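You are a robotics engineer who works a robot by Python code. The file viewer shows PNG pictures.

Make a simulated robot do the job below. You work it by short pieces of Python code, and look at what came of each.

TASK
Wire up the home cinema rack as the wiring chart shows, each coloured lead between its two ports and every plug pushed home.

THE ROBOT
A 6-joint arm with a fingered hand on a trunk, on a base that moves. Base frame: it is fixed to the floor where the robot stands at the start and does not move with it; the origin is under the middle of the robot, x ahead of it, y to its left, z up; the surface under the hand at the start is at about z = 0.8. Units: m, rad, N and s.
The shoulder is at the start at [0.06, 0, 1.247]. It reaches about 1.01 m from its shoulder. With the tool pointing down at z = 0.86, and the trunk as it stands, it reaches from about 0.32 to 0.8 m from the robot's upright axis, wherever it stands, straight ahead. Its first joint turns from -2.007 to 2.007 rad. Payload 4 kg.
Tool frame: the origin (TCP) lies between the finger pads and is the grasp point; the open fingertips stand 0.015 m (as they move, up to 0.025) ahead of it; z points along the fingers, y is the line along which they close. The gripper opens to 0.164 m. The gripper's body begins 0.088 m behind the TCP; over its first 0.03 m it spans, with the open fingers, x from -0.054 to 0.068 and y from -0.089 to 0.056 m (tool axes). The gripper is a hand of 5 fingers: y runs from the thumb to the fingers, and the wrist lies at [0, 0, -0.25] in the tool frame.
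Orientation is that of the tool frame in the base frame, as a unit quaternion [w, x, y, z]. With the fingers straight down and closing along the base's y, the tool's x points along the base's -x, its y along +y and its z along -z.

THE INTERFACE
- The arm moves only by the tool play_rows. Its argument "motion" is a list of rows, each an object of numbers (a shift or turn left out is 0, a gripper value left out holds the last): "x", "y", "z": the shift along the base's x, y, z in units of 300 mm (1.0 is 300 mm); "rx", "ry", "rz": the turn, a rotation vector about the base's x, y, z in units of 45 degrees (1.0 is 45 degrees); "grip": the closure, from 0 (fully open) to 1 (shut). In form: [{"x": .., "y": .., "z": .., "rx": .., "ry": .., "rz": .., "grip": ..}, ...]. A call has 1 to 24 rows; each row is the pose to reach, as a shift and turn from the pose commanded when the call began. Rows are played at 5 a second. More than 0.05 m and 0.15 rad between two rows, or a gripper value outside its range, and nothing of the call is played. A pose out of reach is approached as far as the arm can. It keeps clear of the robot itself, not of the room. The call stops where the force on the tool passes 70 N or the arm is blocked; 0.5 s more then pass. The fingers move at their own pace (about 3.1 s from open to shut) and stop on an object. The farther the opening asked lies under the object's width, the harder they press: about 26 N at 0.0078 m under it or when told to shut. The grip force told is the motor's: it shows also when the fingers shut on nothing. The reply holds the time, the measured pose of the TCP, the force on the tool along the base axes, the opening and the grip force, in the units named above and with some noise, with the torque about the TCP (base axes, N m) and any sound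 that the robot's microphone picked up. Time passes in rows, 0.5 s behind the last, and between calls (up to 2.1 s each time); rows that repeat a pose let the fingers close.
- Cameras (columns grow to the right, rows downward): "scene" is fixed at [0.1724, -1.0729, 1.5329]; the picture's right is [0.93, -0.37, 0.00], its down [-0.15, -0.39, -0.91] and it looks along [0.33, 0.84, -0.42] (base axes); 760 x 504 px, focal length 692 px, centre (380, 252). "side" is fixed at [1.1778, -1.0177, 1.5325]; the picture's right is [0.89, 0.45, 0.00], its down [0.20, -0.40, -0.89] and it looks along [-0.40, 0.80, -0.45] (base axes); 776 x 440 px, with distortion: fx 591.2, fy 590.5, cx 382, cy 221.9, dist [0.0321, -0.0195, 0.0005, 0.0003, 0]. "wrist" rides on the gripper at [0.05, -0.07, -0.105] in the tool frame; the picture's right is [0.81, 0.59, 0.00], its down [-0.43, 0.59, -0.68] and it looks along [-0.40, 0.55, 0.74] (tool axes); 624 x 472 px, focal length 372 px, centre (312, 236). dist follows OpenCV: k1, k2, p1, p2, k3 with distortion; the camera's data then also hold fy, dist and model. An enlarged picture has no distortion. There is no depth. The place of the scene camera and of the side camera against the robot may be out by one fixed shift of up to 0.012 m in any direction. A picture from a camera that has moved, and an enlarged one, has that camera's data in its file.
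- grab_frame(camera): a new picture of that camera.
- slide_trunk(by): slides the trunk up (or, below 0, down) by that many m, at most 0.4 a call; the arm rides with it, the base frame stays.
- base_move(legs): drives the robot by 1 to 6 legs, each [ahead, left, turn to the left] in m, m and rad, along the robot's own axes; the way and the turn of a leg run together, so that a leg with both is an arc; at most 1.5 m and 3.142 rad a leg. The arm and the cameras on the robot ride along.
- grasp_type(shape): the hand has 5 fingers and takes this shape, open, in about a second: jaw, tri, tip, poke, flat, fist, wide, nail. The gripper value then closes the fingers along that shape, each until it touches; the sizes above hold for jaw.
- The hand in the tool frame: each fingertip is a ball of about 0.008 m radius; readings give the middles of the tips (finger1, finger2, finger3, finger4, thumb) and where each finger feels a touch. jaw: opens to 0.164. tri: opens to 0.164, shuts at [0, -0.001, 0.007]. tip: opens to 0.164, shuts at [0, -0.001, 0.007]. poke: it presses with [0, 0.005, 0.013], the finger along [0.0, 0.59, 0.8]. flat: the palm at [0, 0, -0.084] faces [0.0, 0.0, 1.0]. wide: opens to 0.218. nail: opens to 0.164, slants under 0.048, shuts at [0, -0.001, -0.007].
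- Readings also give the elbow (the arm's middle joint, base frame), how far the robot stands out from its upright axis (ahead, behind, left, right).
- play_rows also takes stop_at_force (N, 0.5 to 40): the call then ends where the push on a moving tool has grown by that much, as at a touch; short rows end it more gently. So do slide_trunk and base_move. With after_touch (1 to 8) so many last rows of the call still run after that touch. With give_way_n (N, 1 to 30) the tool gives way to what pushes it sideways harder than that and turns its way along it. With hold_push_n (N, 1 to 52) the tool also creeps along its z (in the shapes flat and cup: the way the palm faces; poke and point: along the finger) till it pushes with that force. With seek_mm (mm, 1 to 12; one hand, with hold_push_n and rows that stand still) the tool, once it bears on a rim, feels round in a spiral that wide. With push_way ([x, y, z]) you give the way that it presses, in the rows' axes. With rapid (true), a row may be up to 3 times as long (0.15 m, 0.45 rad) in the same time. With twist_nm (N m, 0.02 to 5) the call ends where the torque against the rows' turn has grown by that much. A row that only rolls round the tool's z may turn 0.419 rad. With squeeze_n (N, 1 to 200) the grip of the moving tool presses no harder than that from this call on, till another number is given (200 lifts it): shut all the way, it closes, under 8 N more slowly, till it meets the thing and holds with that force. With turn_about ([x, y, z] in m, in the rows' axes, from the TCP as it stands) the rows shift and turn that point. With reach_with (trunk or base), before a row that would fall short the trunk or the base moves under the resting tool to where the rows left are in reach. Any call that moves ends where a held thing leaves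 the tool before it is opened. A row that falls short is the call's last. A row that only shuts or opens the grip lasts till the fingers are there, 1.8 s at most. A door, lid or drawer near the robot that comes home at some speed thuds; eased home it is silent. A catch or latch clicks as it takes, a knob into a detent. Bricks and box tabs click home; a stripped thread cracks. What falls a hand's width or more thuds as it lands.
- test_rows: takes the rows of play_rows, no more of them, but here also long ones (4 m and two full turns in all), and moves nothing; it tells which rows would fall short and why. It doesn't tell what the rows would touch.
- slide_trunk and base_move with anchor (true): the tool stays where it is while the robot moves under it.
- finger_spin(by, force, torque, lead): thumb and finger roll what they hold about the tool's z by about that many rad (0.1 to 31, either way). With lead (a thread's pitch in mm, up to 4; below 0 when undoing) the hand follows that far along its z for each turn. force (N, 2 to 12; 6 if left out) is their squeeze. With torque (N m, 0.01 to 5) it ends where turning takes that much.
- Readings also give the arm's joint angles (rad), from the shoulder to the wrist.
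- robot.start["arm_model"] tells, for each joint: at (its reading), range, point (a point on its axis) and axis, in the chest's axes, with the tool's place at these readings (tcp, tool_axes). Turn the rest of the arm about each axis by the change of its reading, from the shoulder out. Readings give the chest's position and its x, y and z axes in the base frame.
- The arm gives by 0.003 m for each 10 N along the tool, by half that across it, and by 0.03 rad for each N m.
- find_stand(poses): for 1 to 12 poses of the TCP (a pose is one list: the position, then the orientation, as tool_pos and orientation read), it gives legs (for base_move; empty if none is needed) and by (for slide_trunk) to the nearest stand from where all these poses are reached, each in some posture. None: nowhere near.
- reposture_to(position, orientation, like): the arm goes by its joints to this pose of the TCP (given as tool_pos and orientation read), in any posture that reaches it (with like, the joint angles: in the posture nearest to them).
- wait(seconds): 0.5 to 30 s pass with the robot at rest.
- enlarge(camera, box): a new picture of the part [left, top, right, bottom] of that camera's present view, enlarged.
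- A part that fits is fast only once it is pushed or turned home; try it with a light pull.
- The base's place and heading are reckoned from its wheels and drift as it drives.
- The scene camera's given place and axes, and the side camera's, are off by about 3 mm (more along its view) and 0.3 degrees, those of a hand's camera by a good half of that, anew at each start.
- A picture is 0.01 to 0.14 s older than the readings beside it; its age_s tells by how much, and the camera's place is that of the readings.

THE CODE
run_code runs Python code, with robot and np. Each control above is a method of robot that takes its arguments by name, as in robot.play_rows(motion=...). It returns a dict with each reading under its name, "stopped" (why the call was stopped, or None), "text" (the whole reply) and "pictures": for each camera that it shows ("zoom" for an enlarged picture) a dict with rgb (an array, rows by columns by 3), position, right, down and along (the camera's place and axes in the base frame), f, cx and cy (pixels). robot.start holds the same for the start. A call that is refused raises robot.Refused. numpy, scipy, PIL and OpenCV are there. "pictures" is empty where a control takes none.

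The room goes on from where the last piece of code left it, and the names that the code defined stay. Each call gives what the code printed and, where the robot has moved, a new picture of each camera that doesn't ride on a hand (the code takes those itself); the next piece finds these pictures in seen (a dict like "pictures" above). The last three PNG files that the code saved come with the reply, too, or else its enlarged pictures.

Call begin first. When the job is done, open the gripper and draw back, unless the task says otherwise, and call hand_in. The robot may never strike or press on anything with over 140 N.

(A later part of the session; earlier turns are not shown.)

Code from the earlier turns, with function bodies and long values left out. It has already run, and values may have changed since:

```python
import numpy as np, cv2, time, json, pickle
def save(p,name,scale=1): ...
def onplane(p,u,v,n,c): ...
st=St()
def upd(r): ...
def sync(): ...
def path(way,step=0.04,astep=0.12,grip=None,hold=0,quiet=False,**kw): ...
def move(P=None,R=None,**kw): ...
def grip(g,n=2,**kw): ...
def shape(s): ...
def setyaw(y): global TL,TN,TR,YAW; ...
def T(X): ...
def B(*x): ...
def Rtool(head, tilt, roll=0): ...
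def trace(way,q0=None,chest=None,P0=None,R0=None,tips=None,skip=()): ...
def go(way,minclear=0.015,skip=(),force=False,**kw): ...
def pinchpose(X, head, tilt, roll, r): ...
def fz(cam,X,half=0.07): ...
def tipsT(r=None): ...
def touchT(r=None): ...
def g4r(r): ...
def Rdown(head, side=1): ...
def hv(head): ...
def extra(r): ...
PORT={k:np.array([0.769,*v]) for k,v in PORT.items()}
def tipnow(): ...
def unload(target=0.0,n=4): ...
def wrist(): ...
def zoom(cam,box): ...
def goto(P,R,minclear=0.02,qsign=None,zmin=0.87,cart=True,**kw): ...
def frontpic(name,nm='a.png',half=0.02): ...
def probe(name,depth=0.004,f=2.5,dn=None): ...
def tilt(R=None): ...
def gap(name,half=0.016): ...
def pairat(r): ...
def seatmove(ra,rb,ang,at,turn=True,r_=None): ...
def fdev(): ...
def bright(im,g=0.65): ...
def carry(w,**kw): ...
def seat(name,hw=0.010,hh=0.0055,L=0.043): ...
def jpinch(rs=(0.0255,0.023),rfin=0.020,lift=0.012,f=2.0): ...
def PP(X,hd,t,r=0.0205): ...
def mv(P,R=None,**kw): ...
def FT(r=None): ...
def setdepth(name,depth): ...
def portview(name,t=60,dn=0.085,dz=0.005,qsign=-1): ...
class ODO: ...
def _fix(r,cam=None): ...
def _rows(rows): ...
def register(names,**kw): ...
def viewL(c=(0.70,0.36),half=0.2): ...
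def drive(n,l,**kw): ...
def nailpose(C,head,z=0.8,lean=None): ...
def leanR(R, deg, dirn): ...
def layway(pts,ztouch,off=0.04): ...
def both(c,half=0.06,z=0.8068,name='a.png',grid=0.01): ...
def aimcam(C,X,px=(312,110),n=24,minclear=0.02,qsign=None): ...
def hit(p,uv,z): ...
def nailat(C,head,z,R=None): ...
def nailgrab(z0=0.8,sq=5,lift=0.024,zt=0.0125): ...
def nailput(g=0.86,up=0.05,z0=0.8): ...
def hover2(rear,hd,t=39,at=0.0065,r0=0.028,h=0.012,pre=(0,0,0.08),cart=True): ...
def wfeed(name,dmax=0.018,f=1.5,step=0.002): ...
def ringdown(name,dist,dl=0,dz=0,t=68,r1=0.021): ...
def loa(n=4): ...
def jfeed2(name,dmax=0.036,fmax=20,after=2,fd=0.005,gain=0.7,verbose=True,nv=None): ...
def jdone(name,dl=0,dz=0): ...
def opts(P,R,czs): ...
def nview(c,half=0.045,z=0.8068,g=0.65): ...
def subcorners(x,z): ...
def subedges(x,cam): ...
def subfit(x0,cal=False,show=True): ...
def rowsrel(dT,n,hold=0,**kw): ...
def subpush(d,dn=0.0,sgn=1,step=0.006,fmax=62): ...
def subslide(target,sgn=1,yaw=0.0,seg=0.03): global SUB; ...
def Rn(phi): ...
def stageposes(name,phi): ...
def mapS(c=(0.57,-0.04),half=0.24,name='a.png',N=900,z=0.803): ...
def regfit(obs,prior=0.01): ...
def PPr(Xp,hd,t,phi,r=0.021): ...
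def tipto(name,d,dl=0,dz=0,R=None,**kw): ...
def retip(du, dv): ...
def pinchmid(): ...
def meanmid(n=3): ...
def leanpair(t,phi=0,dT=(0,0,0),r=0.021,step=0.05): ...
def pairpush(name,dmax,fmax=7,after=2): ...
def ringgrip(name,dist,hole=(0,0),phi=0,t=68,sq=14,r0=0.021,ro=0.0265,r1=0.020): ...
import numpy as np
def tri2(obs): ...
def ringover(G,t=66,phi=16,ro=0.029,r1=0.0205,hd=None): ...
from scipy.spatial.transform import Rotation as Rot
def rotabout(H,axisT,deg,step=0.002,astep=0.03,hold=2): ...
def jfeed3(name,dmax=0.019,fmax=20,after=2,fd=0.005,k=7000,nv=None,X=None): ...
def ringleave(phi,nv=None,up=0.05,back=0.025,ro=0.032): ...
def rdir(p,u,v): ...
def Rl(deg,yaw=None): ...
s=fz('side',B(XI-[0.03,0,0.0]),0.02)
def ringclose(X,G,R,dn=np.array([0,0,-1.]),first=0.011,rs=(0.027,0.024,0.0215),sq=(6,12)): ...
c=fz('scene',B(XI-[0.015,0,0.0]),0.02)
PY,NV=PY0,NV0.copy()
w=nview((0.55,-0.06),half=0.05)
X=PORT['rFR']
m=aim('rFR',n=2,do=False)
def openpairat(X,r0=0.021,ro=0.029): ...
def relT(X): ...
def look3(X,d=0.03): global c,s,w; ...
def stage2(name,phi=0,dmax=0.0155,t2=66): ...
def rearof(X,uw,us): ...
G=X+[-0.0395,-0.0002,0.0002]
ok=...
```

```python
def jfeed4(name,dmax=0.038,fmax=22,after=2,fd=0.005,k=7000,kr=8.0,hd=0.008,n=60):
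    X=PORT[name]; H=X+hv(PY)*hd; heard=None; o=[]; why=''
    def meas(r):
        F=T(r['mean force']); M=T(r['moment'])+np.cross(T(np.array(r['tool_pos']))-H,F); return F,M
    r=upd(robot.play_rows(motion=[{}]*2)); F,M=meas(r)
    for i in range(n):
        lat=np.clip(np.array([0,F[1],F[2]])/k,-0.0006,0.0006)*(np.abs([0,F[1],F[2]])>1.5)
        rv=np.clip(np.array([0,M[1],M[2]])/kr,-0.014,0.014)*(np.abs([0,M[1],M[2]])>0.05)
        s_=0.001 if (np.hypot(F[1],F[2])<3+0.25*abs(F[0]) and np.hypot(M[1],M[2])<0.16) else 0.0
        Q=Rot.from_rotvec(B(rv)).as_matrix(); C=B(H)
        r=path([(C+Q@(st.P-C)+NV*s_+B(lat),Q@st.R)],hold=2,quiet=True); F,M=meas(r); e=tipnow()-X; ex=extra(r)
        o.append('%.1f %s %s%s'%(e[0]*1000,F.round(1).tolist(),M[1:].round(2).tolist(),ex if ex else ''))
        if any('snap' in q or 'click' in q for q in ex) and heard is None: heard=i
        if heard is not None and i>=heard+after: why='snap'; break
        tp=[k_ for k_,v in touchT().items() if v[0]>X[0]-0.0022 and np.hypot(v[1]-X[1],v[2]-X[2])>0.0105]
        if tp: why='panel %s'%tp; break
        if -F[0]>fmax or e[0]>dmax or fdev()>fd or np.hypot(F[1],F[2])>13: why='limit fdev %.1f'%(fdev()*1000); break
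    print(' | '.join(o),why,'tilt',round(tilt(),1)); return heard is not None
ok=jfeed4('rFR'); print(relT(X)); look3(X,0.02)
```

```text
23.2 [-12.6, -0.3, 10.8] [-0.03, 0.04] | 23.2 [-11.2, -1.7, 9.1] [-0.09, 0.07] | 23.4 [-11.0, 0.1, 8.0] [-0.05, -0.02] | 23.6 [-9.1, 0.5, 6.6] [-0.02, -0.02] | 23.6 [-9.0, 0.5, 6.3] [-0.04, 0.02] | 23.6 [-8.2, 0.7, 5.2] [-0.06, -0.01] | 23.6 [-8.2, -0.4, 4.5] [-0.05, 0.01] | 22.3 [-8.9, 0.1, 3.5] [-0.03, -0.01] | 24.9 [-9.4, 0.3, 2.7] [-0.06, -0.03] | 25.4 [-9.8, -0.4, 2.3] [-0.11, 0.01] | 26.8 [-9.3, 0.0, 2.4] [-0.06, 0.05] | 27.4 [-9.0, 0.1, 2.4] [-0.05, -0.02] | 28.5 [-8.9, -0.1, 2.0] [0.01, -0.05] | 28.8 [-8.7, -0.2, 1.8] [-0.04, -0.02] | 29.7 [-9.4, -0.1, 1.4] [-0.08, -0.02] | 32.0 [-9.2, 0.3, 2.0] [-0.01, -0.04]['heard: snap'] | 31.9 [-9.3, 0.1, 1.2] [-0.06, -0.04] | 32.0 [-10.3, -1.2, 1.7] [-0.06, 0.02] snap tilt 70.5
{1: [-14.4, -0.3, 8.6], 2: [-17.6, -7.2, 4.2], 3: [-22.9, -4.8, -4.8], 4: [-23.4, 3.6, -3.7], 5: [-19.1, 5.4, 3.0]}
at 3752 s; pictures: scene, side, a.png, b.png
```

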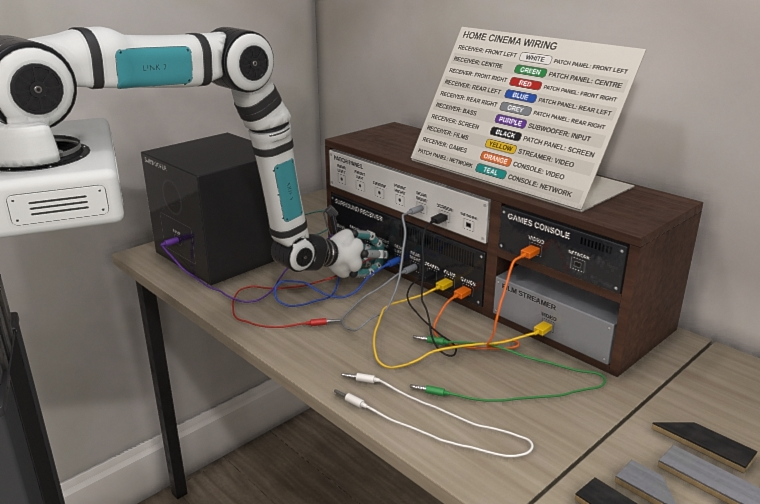

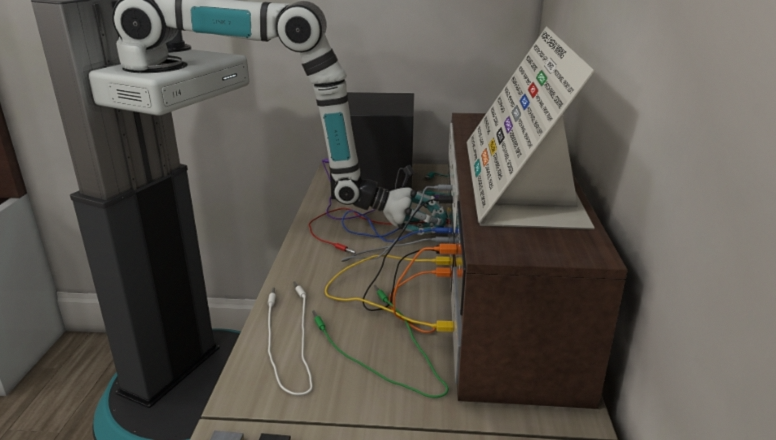

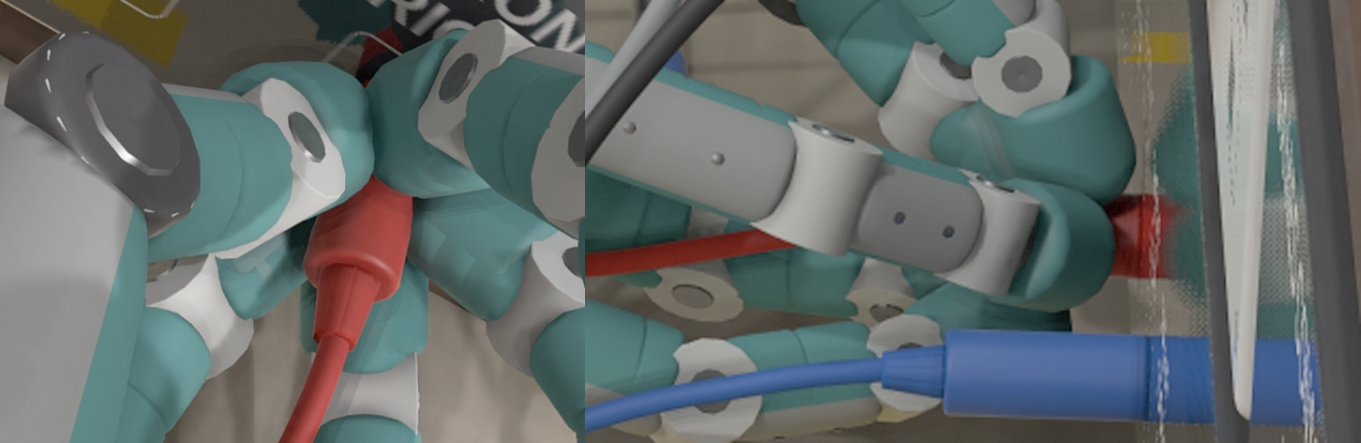

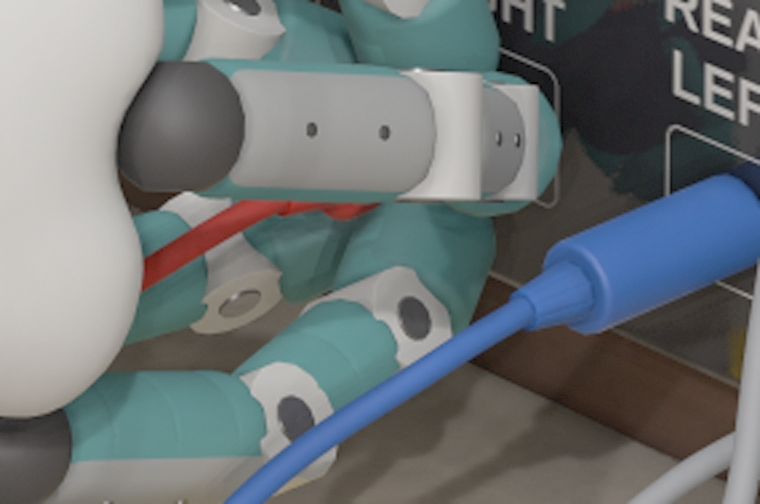

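```python
ringleave(0,ro=0.030); seat('rFR',0.007,0.007)
save(bright(gap('rFR',0.024),0.7),'b.png')
go([(st.P+B(-0.06,-0.02,0.07),Rtool(-10,45,-72))],step=0.02,hold=1)
go([(B(0.50,-0.2,1.08),Rtool(-30,30,-72))],step=0.03,astep=0.1,hold=2)
both((0.55,0.0),0.19,z=0.804,grid=0.02)
```

```text
unloaded [-2.  -1.2  0.1]
[-1.2 -0.5 -0.7] []
[-0.1  0.4  0.4] []
[ 0.2 -0.2  0.3] []
[ 0.3 -0.1  0. ] []
[ 0.5 -0.5 -0.8] []
[ 0.  -1.1 -0.1] []
at 3773 s; pictures: scene, side, b.png, a.png
```

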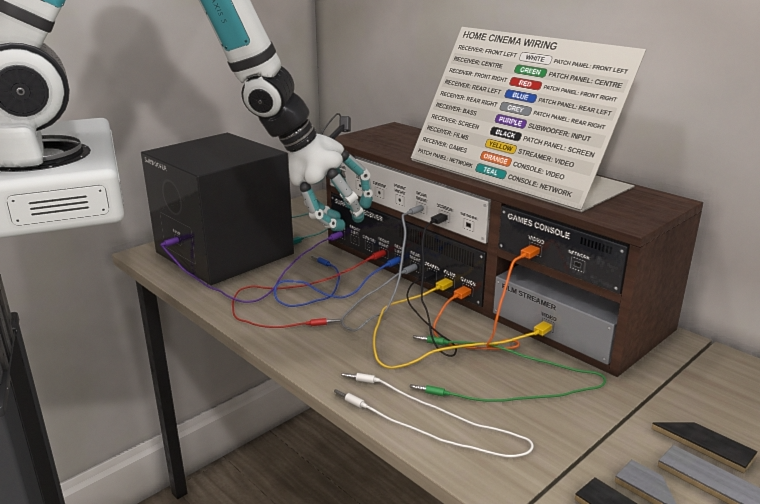

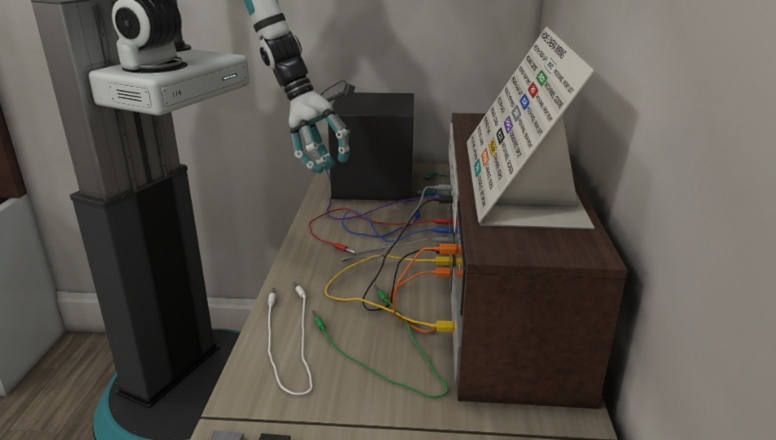

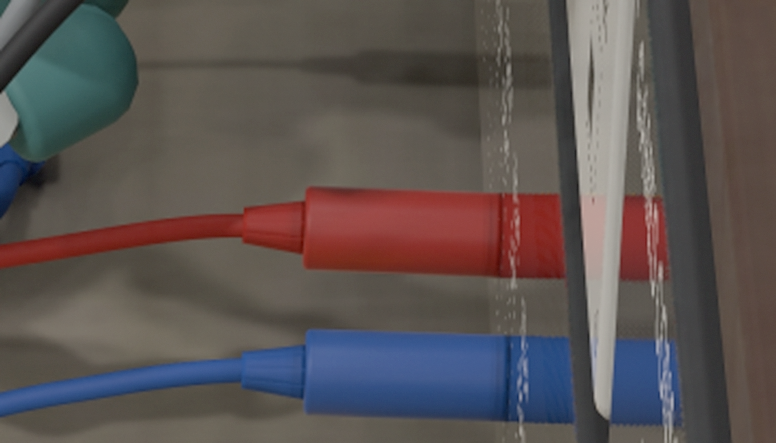

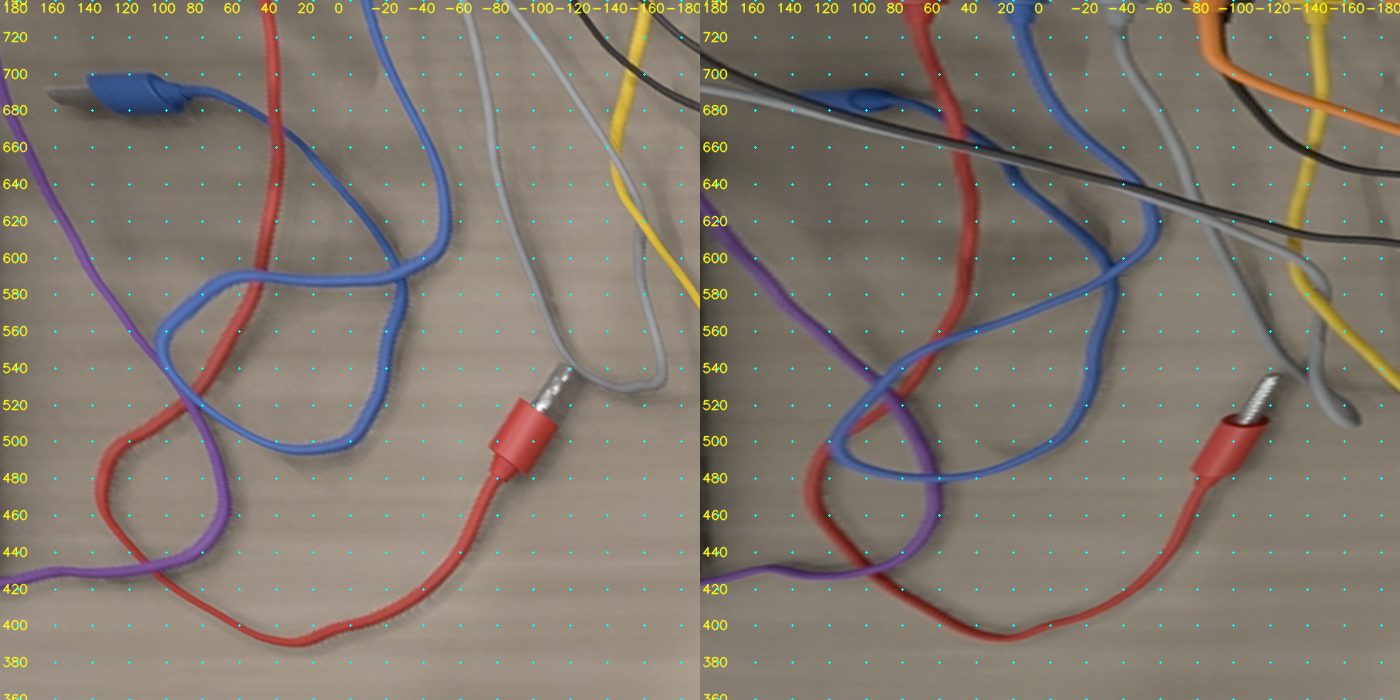

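```python
for h in (168,-12): opts(B(0.548,-0.022,0.83),Rdown(h),(1.34,))
shape('nail'); grip(0.89,2,squeeze_n=200)
goto(B(0.53,-0.022,1.0),Rdown(168),qsign=1,cart=False,zmin=0.97)
nailat((0.548,-0.022),168,0.875); print(st.r['joint angles'],tipsT())
w=nview((0.55,-0.022),half=0.06,z=0.803)
```

```text
1.34 [(0.85, [-0.38, 1.13, 0.0, 1.72, -0.0, 0.3, -1.35], {})]
1.34 [(0.85, [-0.38, 1.13, 0.0, 1.72, -0.0, 0.3, 1.79], {})]
[-0.379, 1.005, 0.0, 1.799, 0.01, 0.333, -1.37] [[ 0.4295 -0.0323  0.8868]
 [ 0.5415 -0.0033  0.8845]
 [ 0.5605 -0.0085  0.8847]
 [ 0.6496 -0.0791  0.8861]
 [ 0.5458 -0.036   0.8829]]
at 3792 s; pictures: scene, side, a.png
```

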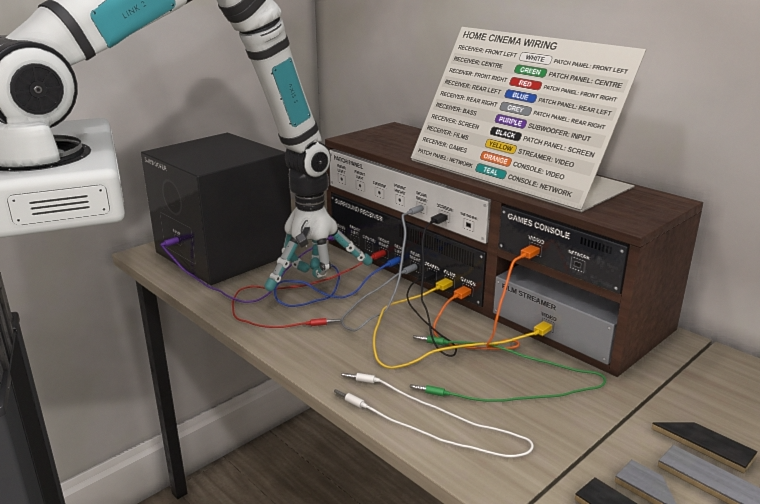

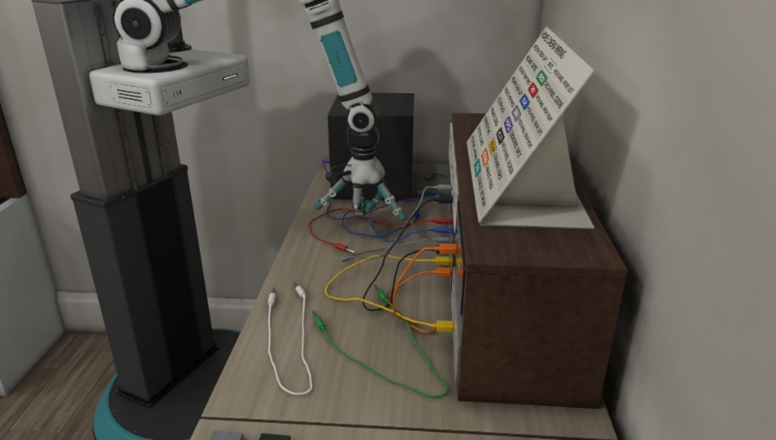

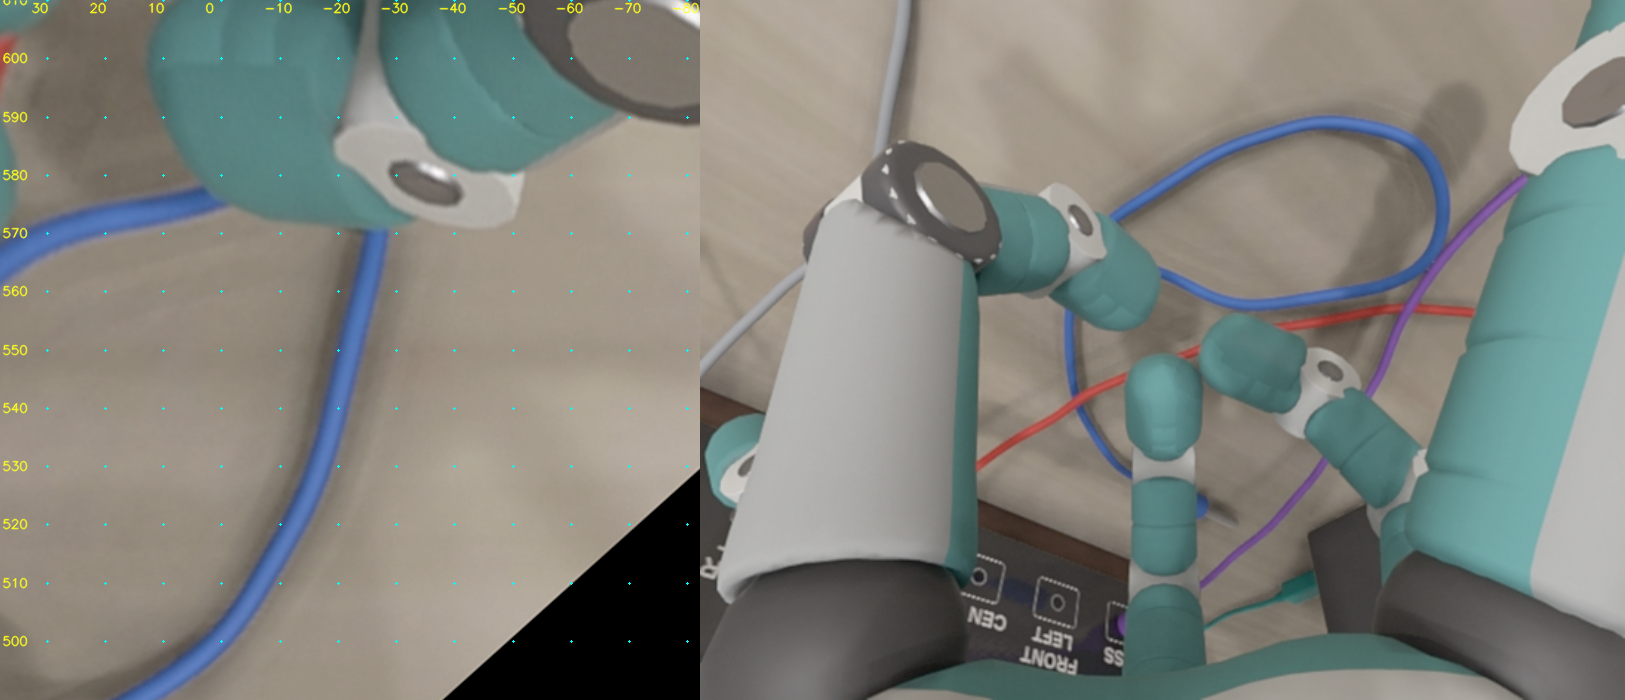

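```python
nailat((0.5405,-0.0192),168,0.83); nailgrab(0.8,sq=5,lift=0.02)
upd(robot.play_rows(motion=[{'grip':1.0}]*2,squeeze_n=9))
mv(st.P+B(-0.01,0,0.05),step=0.01,hold=1); print(FT().round(1),touchT(),st.r['opening'])
p=fz('scene',B(0.57,0.0,0.85),0.13); save(bright(p['rgb'],0.7),'b.png')
w=wrist(); save(bright(w['rgb'],0.65),'a.png')
```

```text
down [0.5 0.1 3.1] [0.8107 0.8084 0.8086 0.8104 0.8084] [2, 3, 5]
0.0001 4.7 [-0.1  0.9  4.8] [1, 4] None
0.0001 5.1 [0.1 0.  0.3] {} None
[-0.7  0.6 -0.2] {} 0.0001
at 3810 s; pictures: scene, side, b.png, a.png
```

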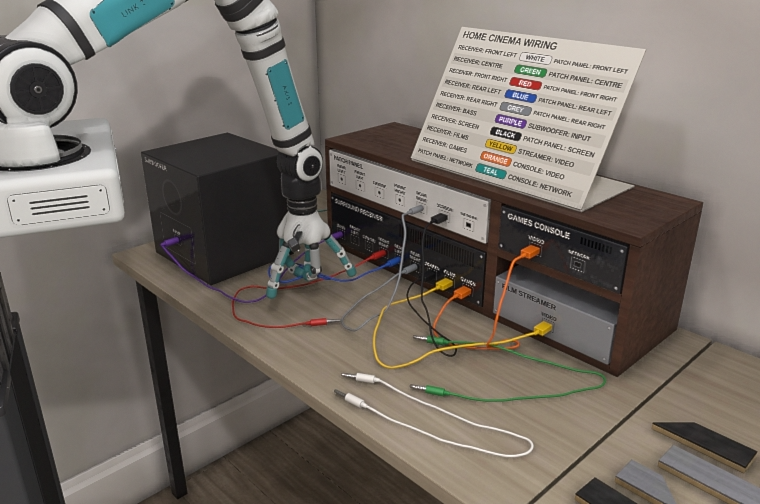

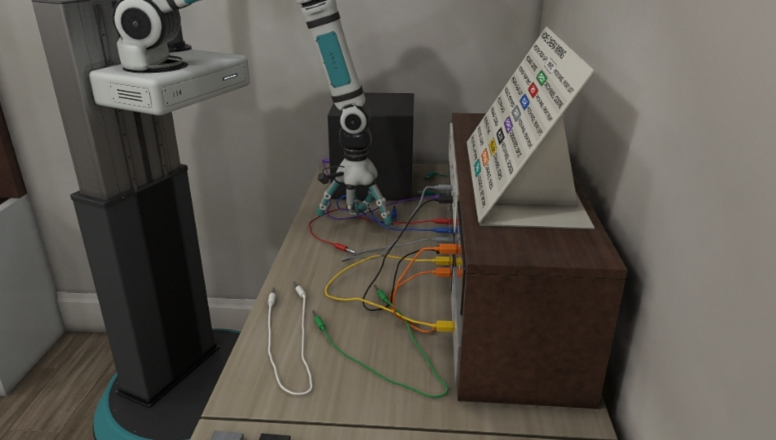

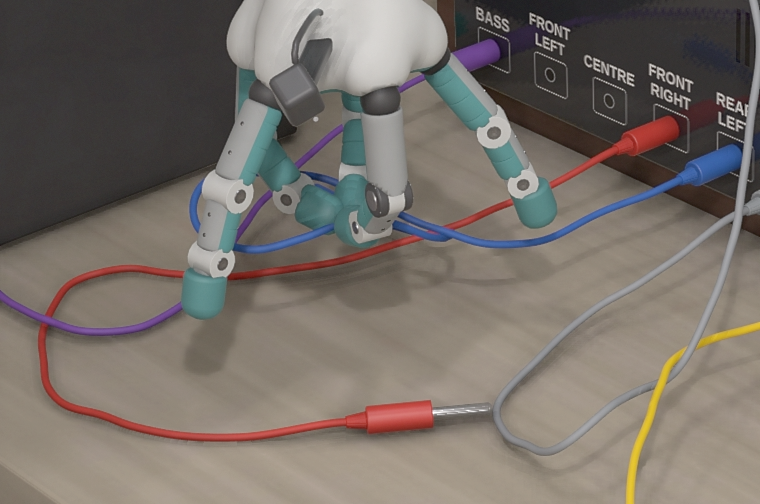

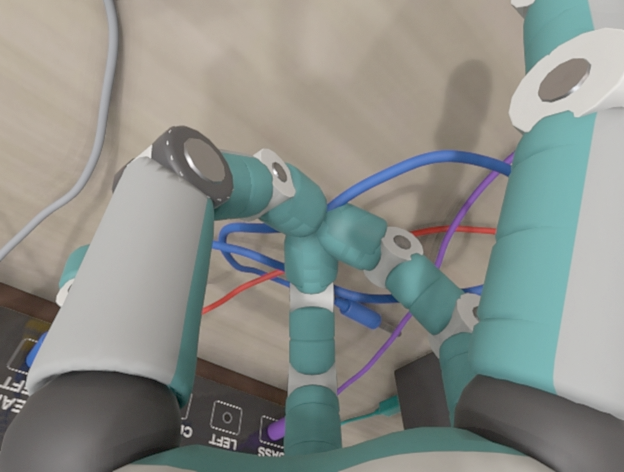

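```python
R=st.R.copy()
for p in ((0.50,-0.02,0.94),(0.495,0.0,1.0),(0.50,0.02,1.06)):
    path([(B(p),R)],step=0.01,hold=2,quiet=True); print(FT().round(1),list(touchT()))
p=fz('scene',B(0.57,0.0,0.92),0.17); save(bright(p['rgb'],0.7),'b.png')
p=fz('side',B(0.57,0.0,0.92),0.15); save(bright(p['rgb'],0.7),'c.png')
```

```text
[-0.   0.2 -0. ] []
[ 0.3 -0.2 -0.2] []
[-0.   0.1  0.4] []
at 3816 s; pictures: scene, side, b.png, c.png
```

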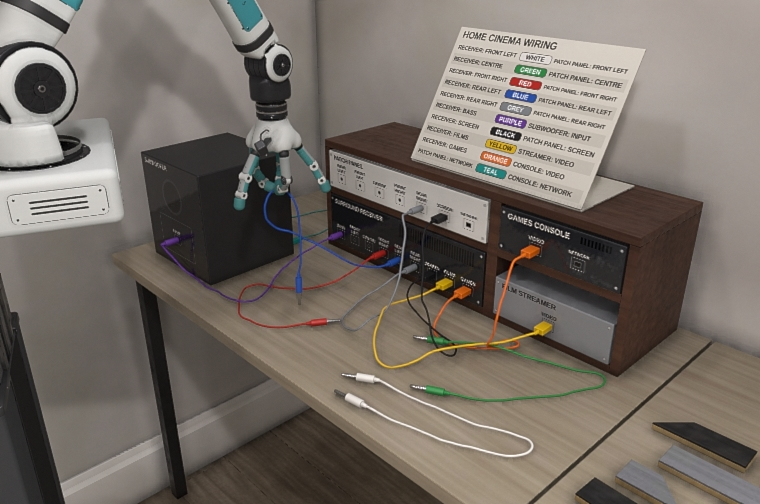

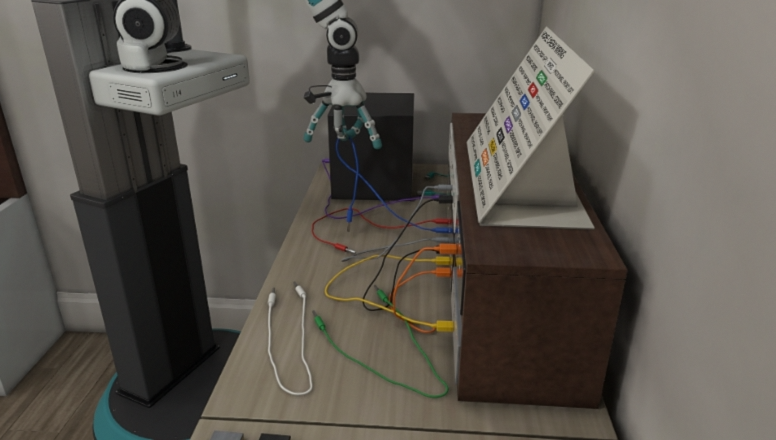

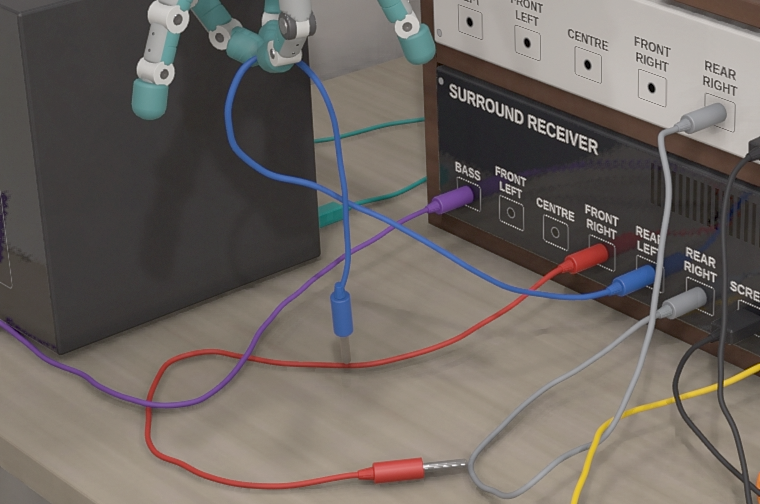

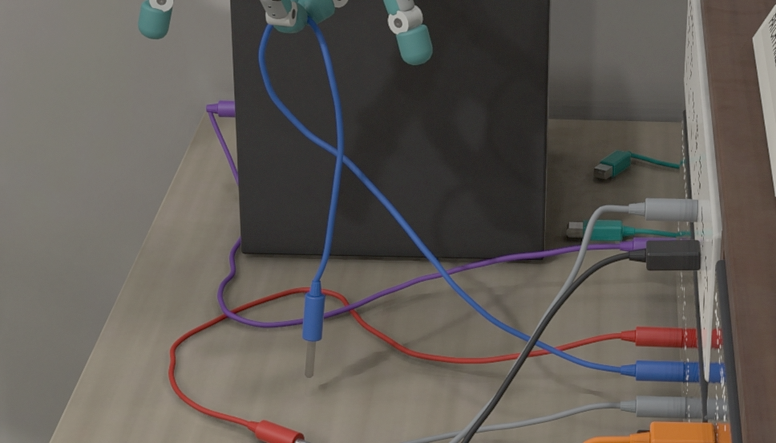

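```python
Wp=[(B(0.51,0.01,1.07),Rdown(110)),(B(0.515,-0.01,1.07),Rdown(60)),(B(0.515,-0.025,1.07),Rdown(15))]
print(trace(Wp))
for p in Wp: path([p],step=0.01,astep=0.1,hold=0,quiet=True)
robot.wait(seconds=1.5); print(FT().round(1))
p=fz('scene',B(0.55,0.0,0.92),0.17); save(bright(p['rgb'],0.7),'b.png')
p=fz('side',B(0.55,0.0,0.92),0.15); save(bright(p['rgb'],0.7),'c.png')
```

```text
{'q': array([-0.38,  0.49,  0.  ,  2.06, -0.  ,  0.59,  1.31]), 'margin': 0.47, 'maxstep': 0.07, 'err': 0.0, 'clear': {}}
[-0.6 -0.8  0.4]
at 3827 s; pictures: scene, side, b.png, c.png
```

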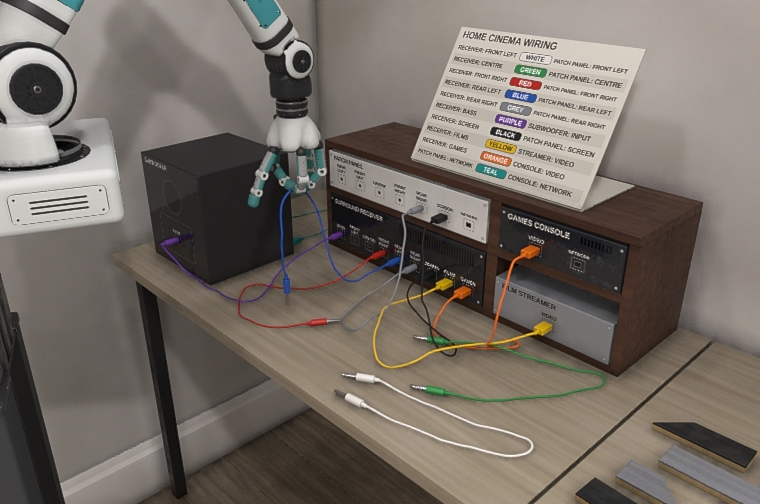

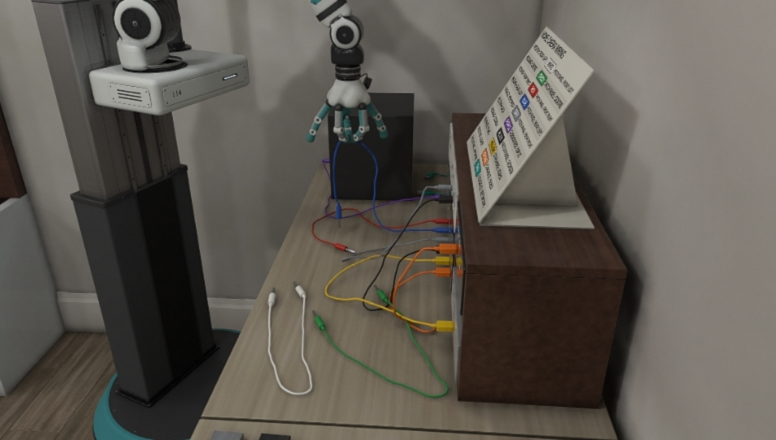

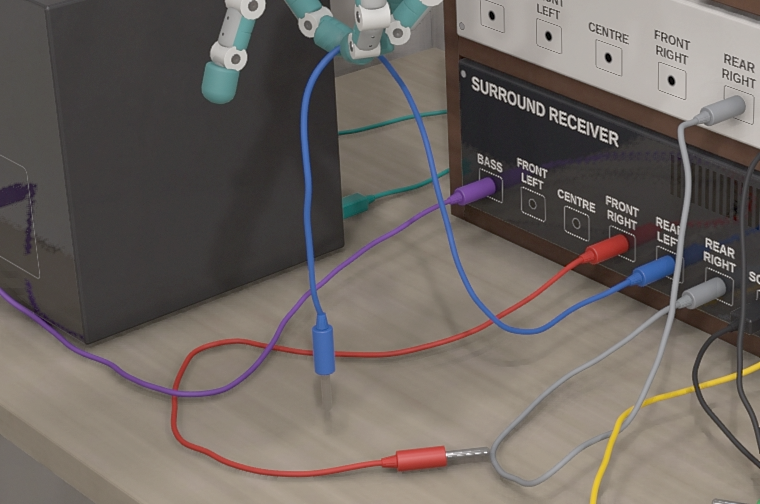

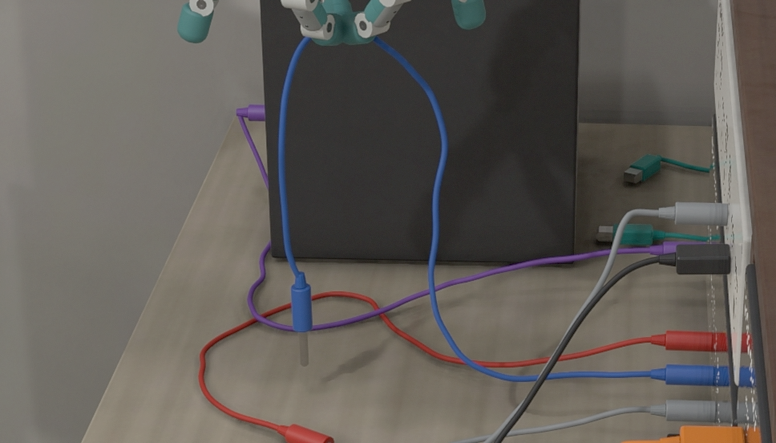

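```python
R=Rdown(15)
Wp=[(B(0.515,-0.03,1.045),R),(B(0.505,0.0,1.0),R),(B(0.49,0.04,0.94),R),(B(0.475,0.075,0.88),Rdown(10)),(B(0.465,0.095,0.835),Rdown(5))]
print(trace(Wp,skip=('table',)))
for p in Wp: path([p],step=0.01,astep=0.1,hold=0,quiet=True); print(FT().round(1),list(touchT()))
upd(robot.play_rows(motion=[{'grip':0.87}]*4)); sync(); mv(st.P+B(0,-0.01,0.07),step=0.01,hold=1)
go([(B(0.47,-0.12,1.06),Rdown(5))],step=0.03,hold=2)
both((0.55,0.0),0.19,z=0.805,grid=0.02)
```

```text
{'q': array([-0.66,  1.06,  0.  ,  1.94, -0.  ,  0.15,  1.77]), 'margin': 0.5, 'maxstep': 0.05, 'err': 0.0, 'clear': {'sub': (-0.008, 'cam')}}
[ 0.4  0.6 -0.6] []
[-0.1  0.2 -0.1] []
[-0.9  0.1 -0.1] []
[-0.2 -0.3 -0.5] []
[-1.1  0.1  0.4] []
at 3844 s; pictures: scene, side, a.png
```

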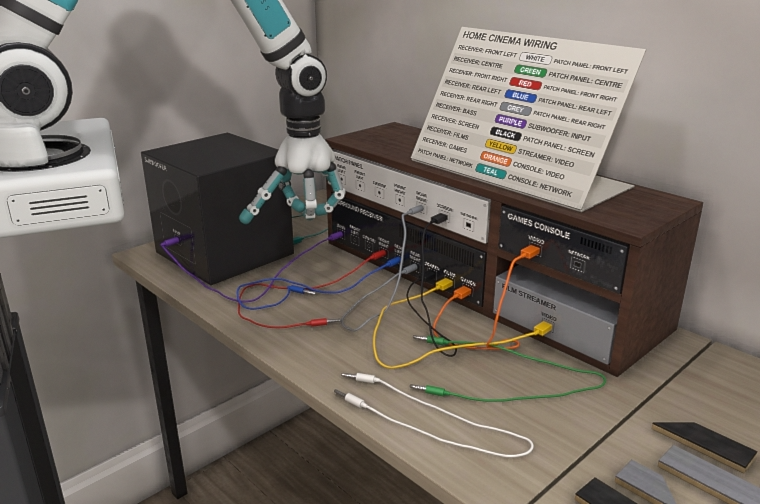

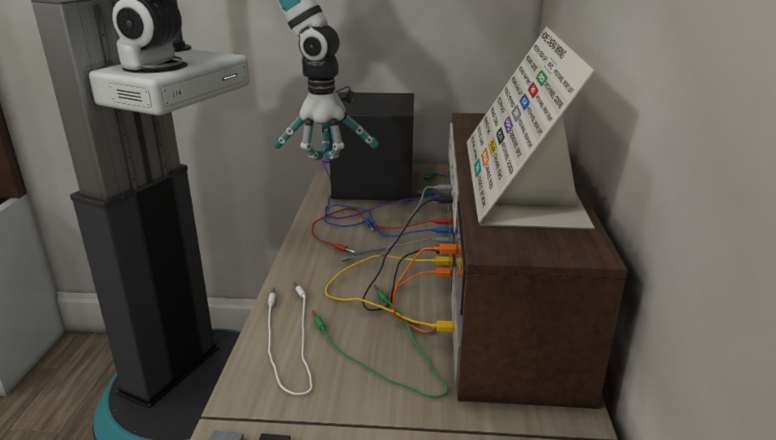

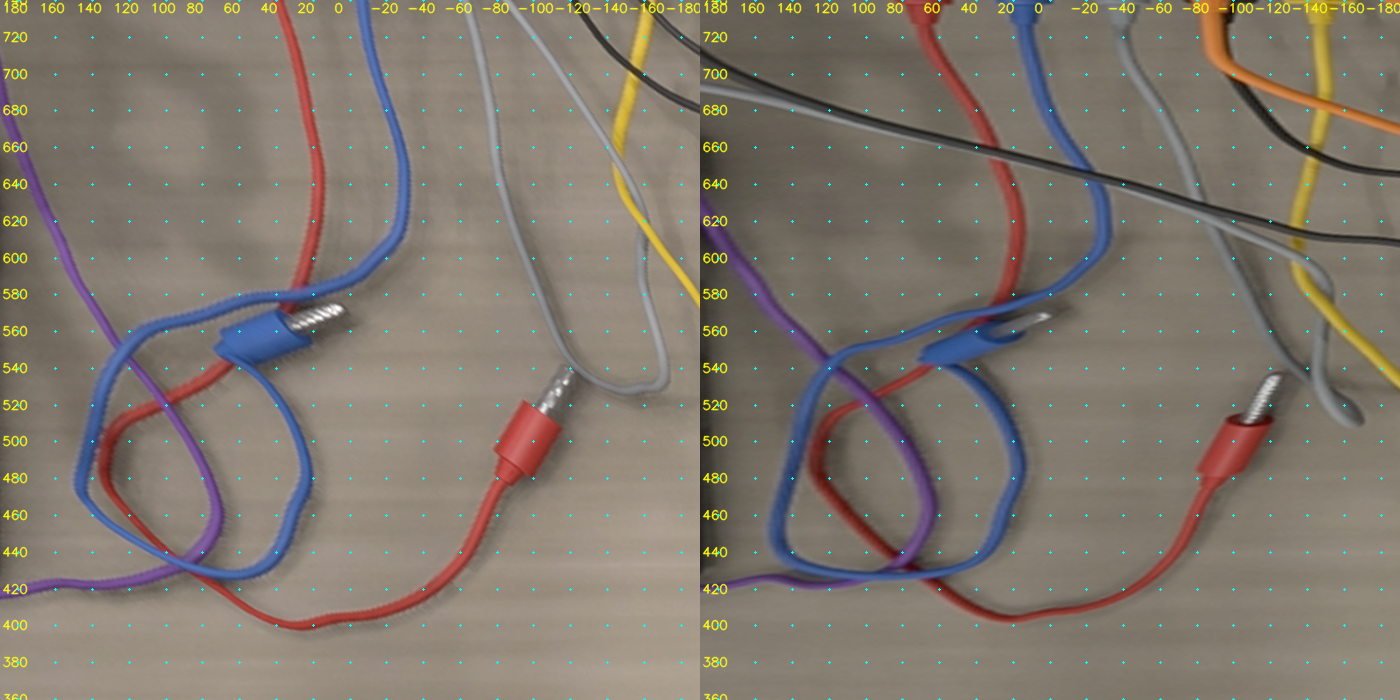

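```python
_path0=path
def spath(Wp,minclear=0.004,skip=('table',),**kw):
    tr=trace(Wp,skip=skip)
    if tr['margin']<0.02 or any(v[0]<minclear for v in tr['clear'].values()): raise Exception('bad %s'%tr)
    kw.setdefault('step',0.01); kw.setdefault('astep',0.1); kw.setdefault('hold',0)
    for p in Wp: r=path([p],quiet=True,**kw); print(FT().round(1),list(touchT()),r['stopped'] or '',end=' | ')
    print()
shape('jaw'); grip(g4r(0.028),2,squeeze_n=200)
P,R=pinchpose(B(0.497,-0.091,0.808),-35,39,-72,0.028)
goto(P+B(-0.02,0,0.14),R,qsign=-1,cart=False,zmin=0.93)
hover2((0.492,-0.087),-35,t=39)
```

```text
[ 0.4976 -0.0902  0.8217] [-0.428, 1.175, 0.0, 2.11, 0.571, -0.799, 2.009]
at 3855 s; pictures: scene, side, a.png
```

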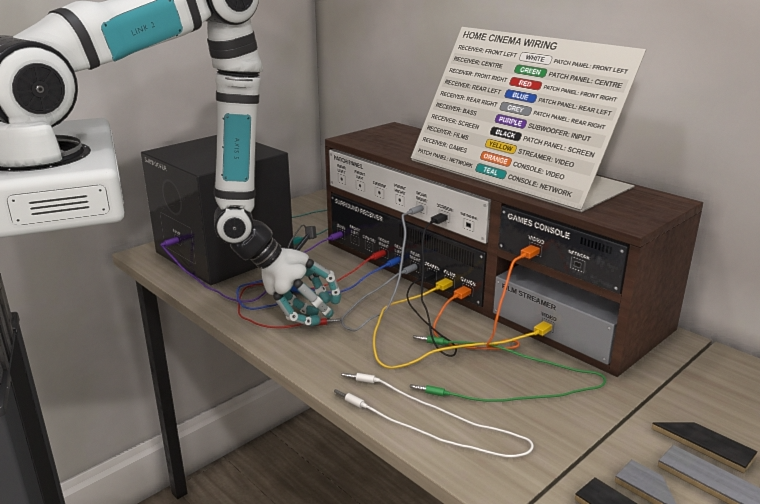

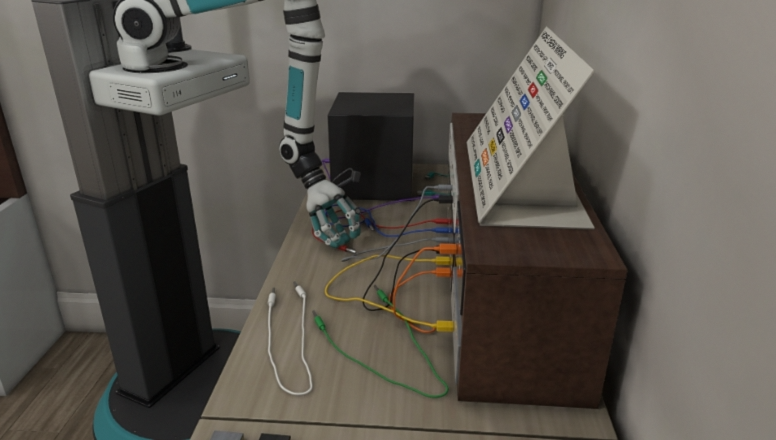

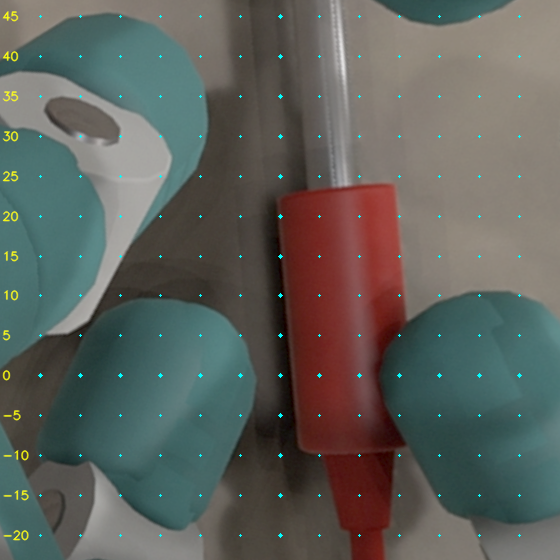

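```python
seatmove(-0.009,-0.0097,4.6,0.0065); jpinch(rs=(0.0255,),rfin=0.021,lift=0.008)
Wc=[PP((0.48,-0.10,0.85),-35,39,0.021),PP((0.455,-0.17,0.88),-50,39,0.021),PP((0.45,-0.26,0.90),-55,39,0.021)]
print(trace(Wc))
for p in Wc: carry([p],hold=1,step=0.01); print(FT().round(1),list(touchT()))
p=fz('scene',B(0.55,-0.05,0.85),0.2); save(bright(p['rgb'],0.7),'b.png')
w=wrist(); save(bright(w['rgb'],0.65),'a.png')
```

```text
[-0.4  0.3  2.1] [0.8095 0.8088] {3: [0.4815, -0.107, 0.8011], 4: [0.4965, -0.0799, 0.8001]}
0.0255 [-0.5  0.5  3.4] [0.8089 0.8098] {3: [0.4839, -0.1066, 0.7998], 4: [0.4973, -0.0826, 0.8005]}
lift {3: [0.4897, -0.1031, 0.8173], 4: [0.4974, -0.0918, 0.815]} [[19.7, -6.9, 6.3], [12.3, 16.2, 6.3], [-13.0, 18.1, 7.3], [-20.7, -7.4, 7.1], [0.6, -20.9, 6.3]]
{'q': array([-0.02,  0.94,  0.  ,  2.25,  0.57, -0.72,  1.93]), 'margin': 0.29, 'maxstep': 0.05, 'err': 0.0, 'clear': {'table': (0.025, 'tip')}}
[0.9 0.5 0.5] [3, 4]
[-0.5 -0.8 -0.2] [3, 4]
[ 0.  -0.4 -0.3] [3, 4]
at 3874 s; pictures: scene, side, b.png, a.png
```

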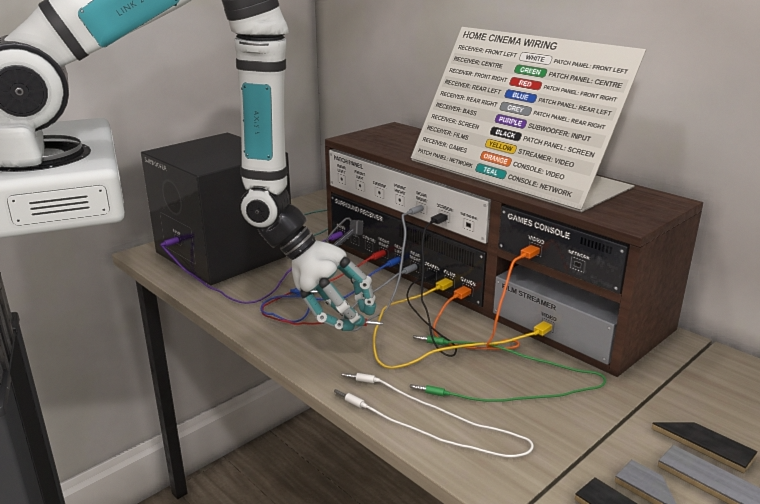

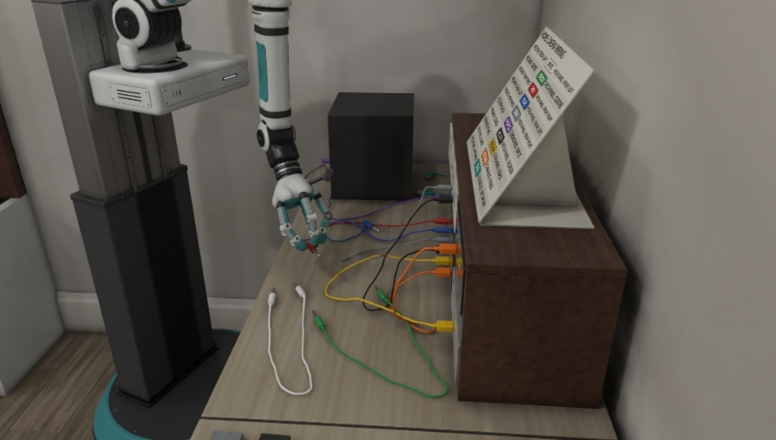

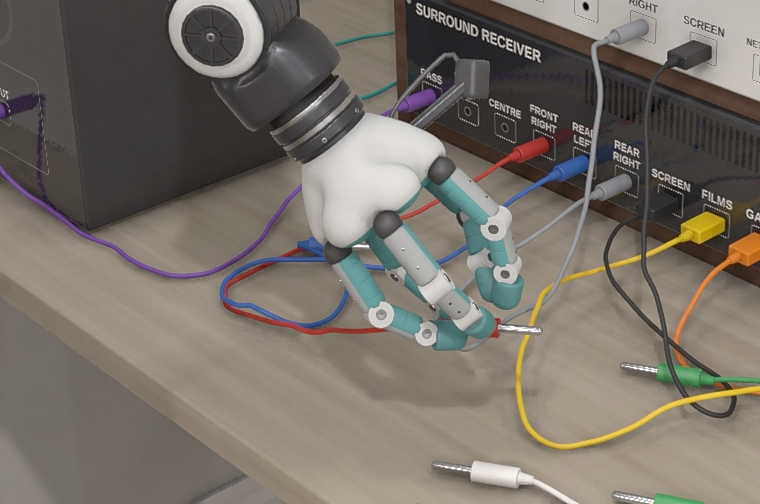

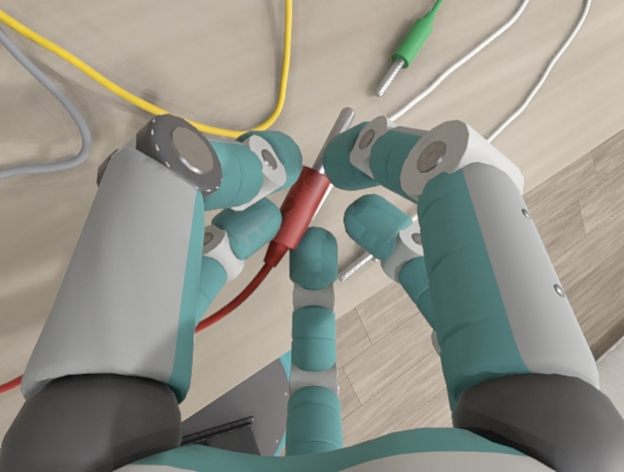

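```python
carry([PP((0.47,-0.30,0.93),-50,39,0.021)],hold=2,step=0.01); print(FT().round(1),list(touchT()))
p=fz('scene',B(0.5,0.0,0.82),0.09); save(bright(p['rgb'],0.7),'b.png')
p=fz('side',B(0.52,0.0,0.82),0.08); save(bright(p['rgb'],0.7),'a.png')
```

```text
[0.2 0.2 0.2] [3, 4]
at 3876 s; pictures: scene, side, b.png, a.png
```

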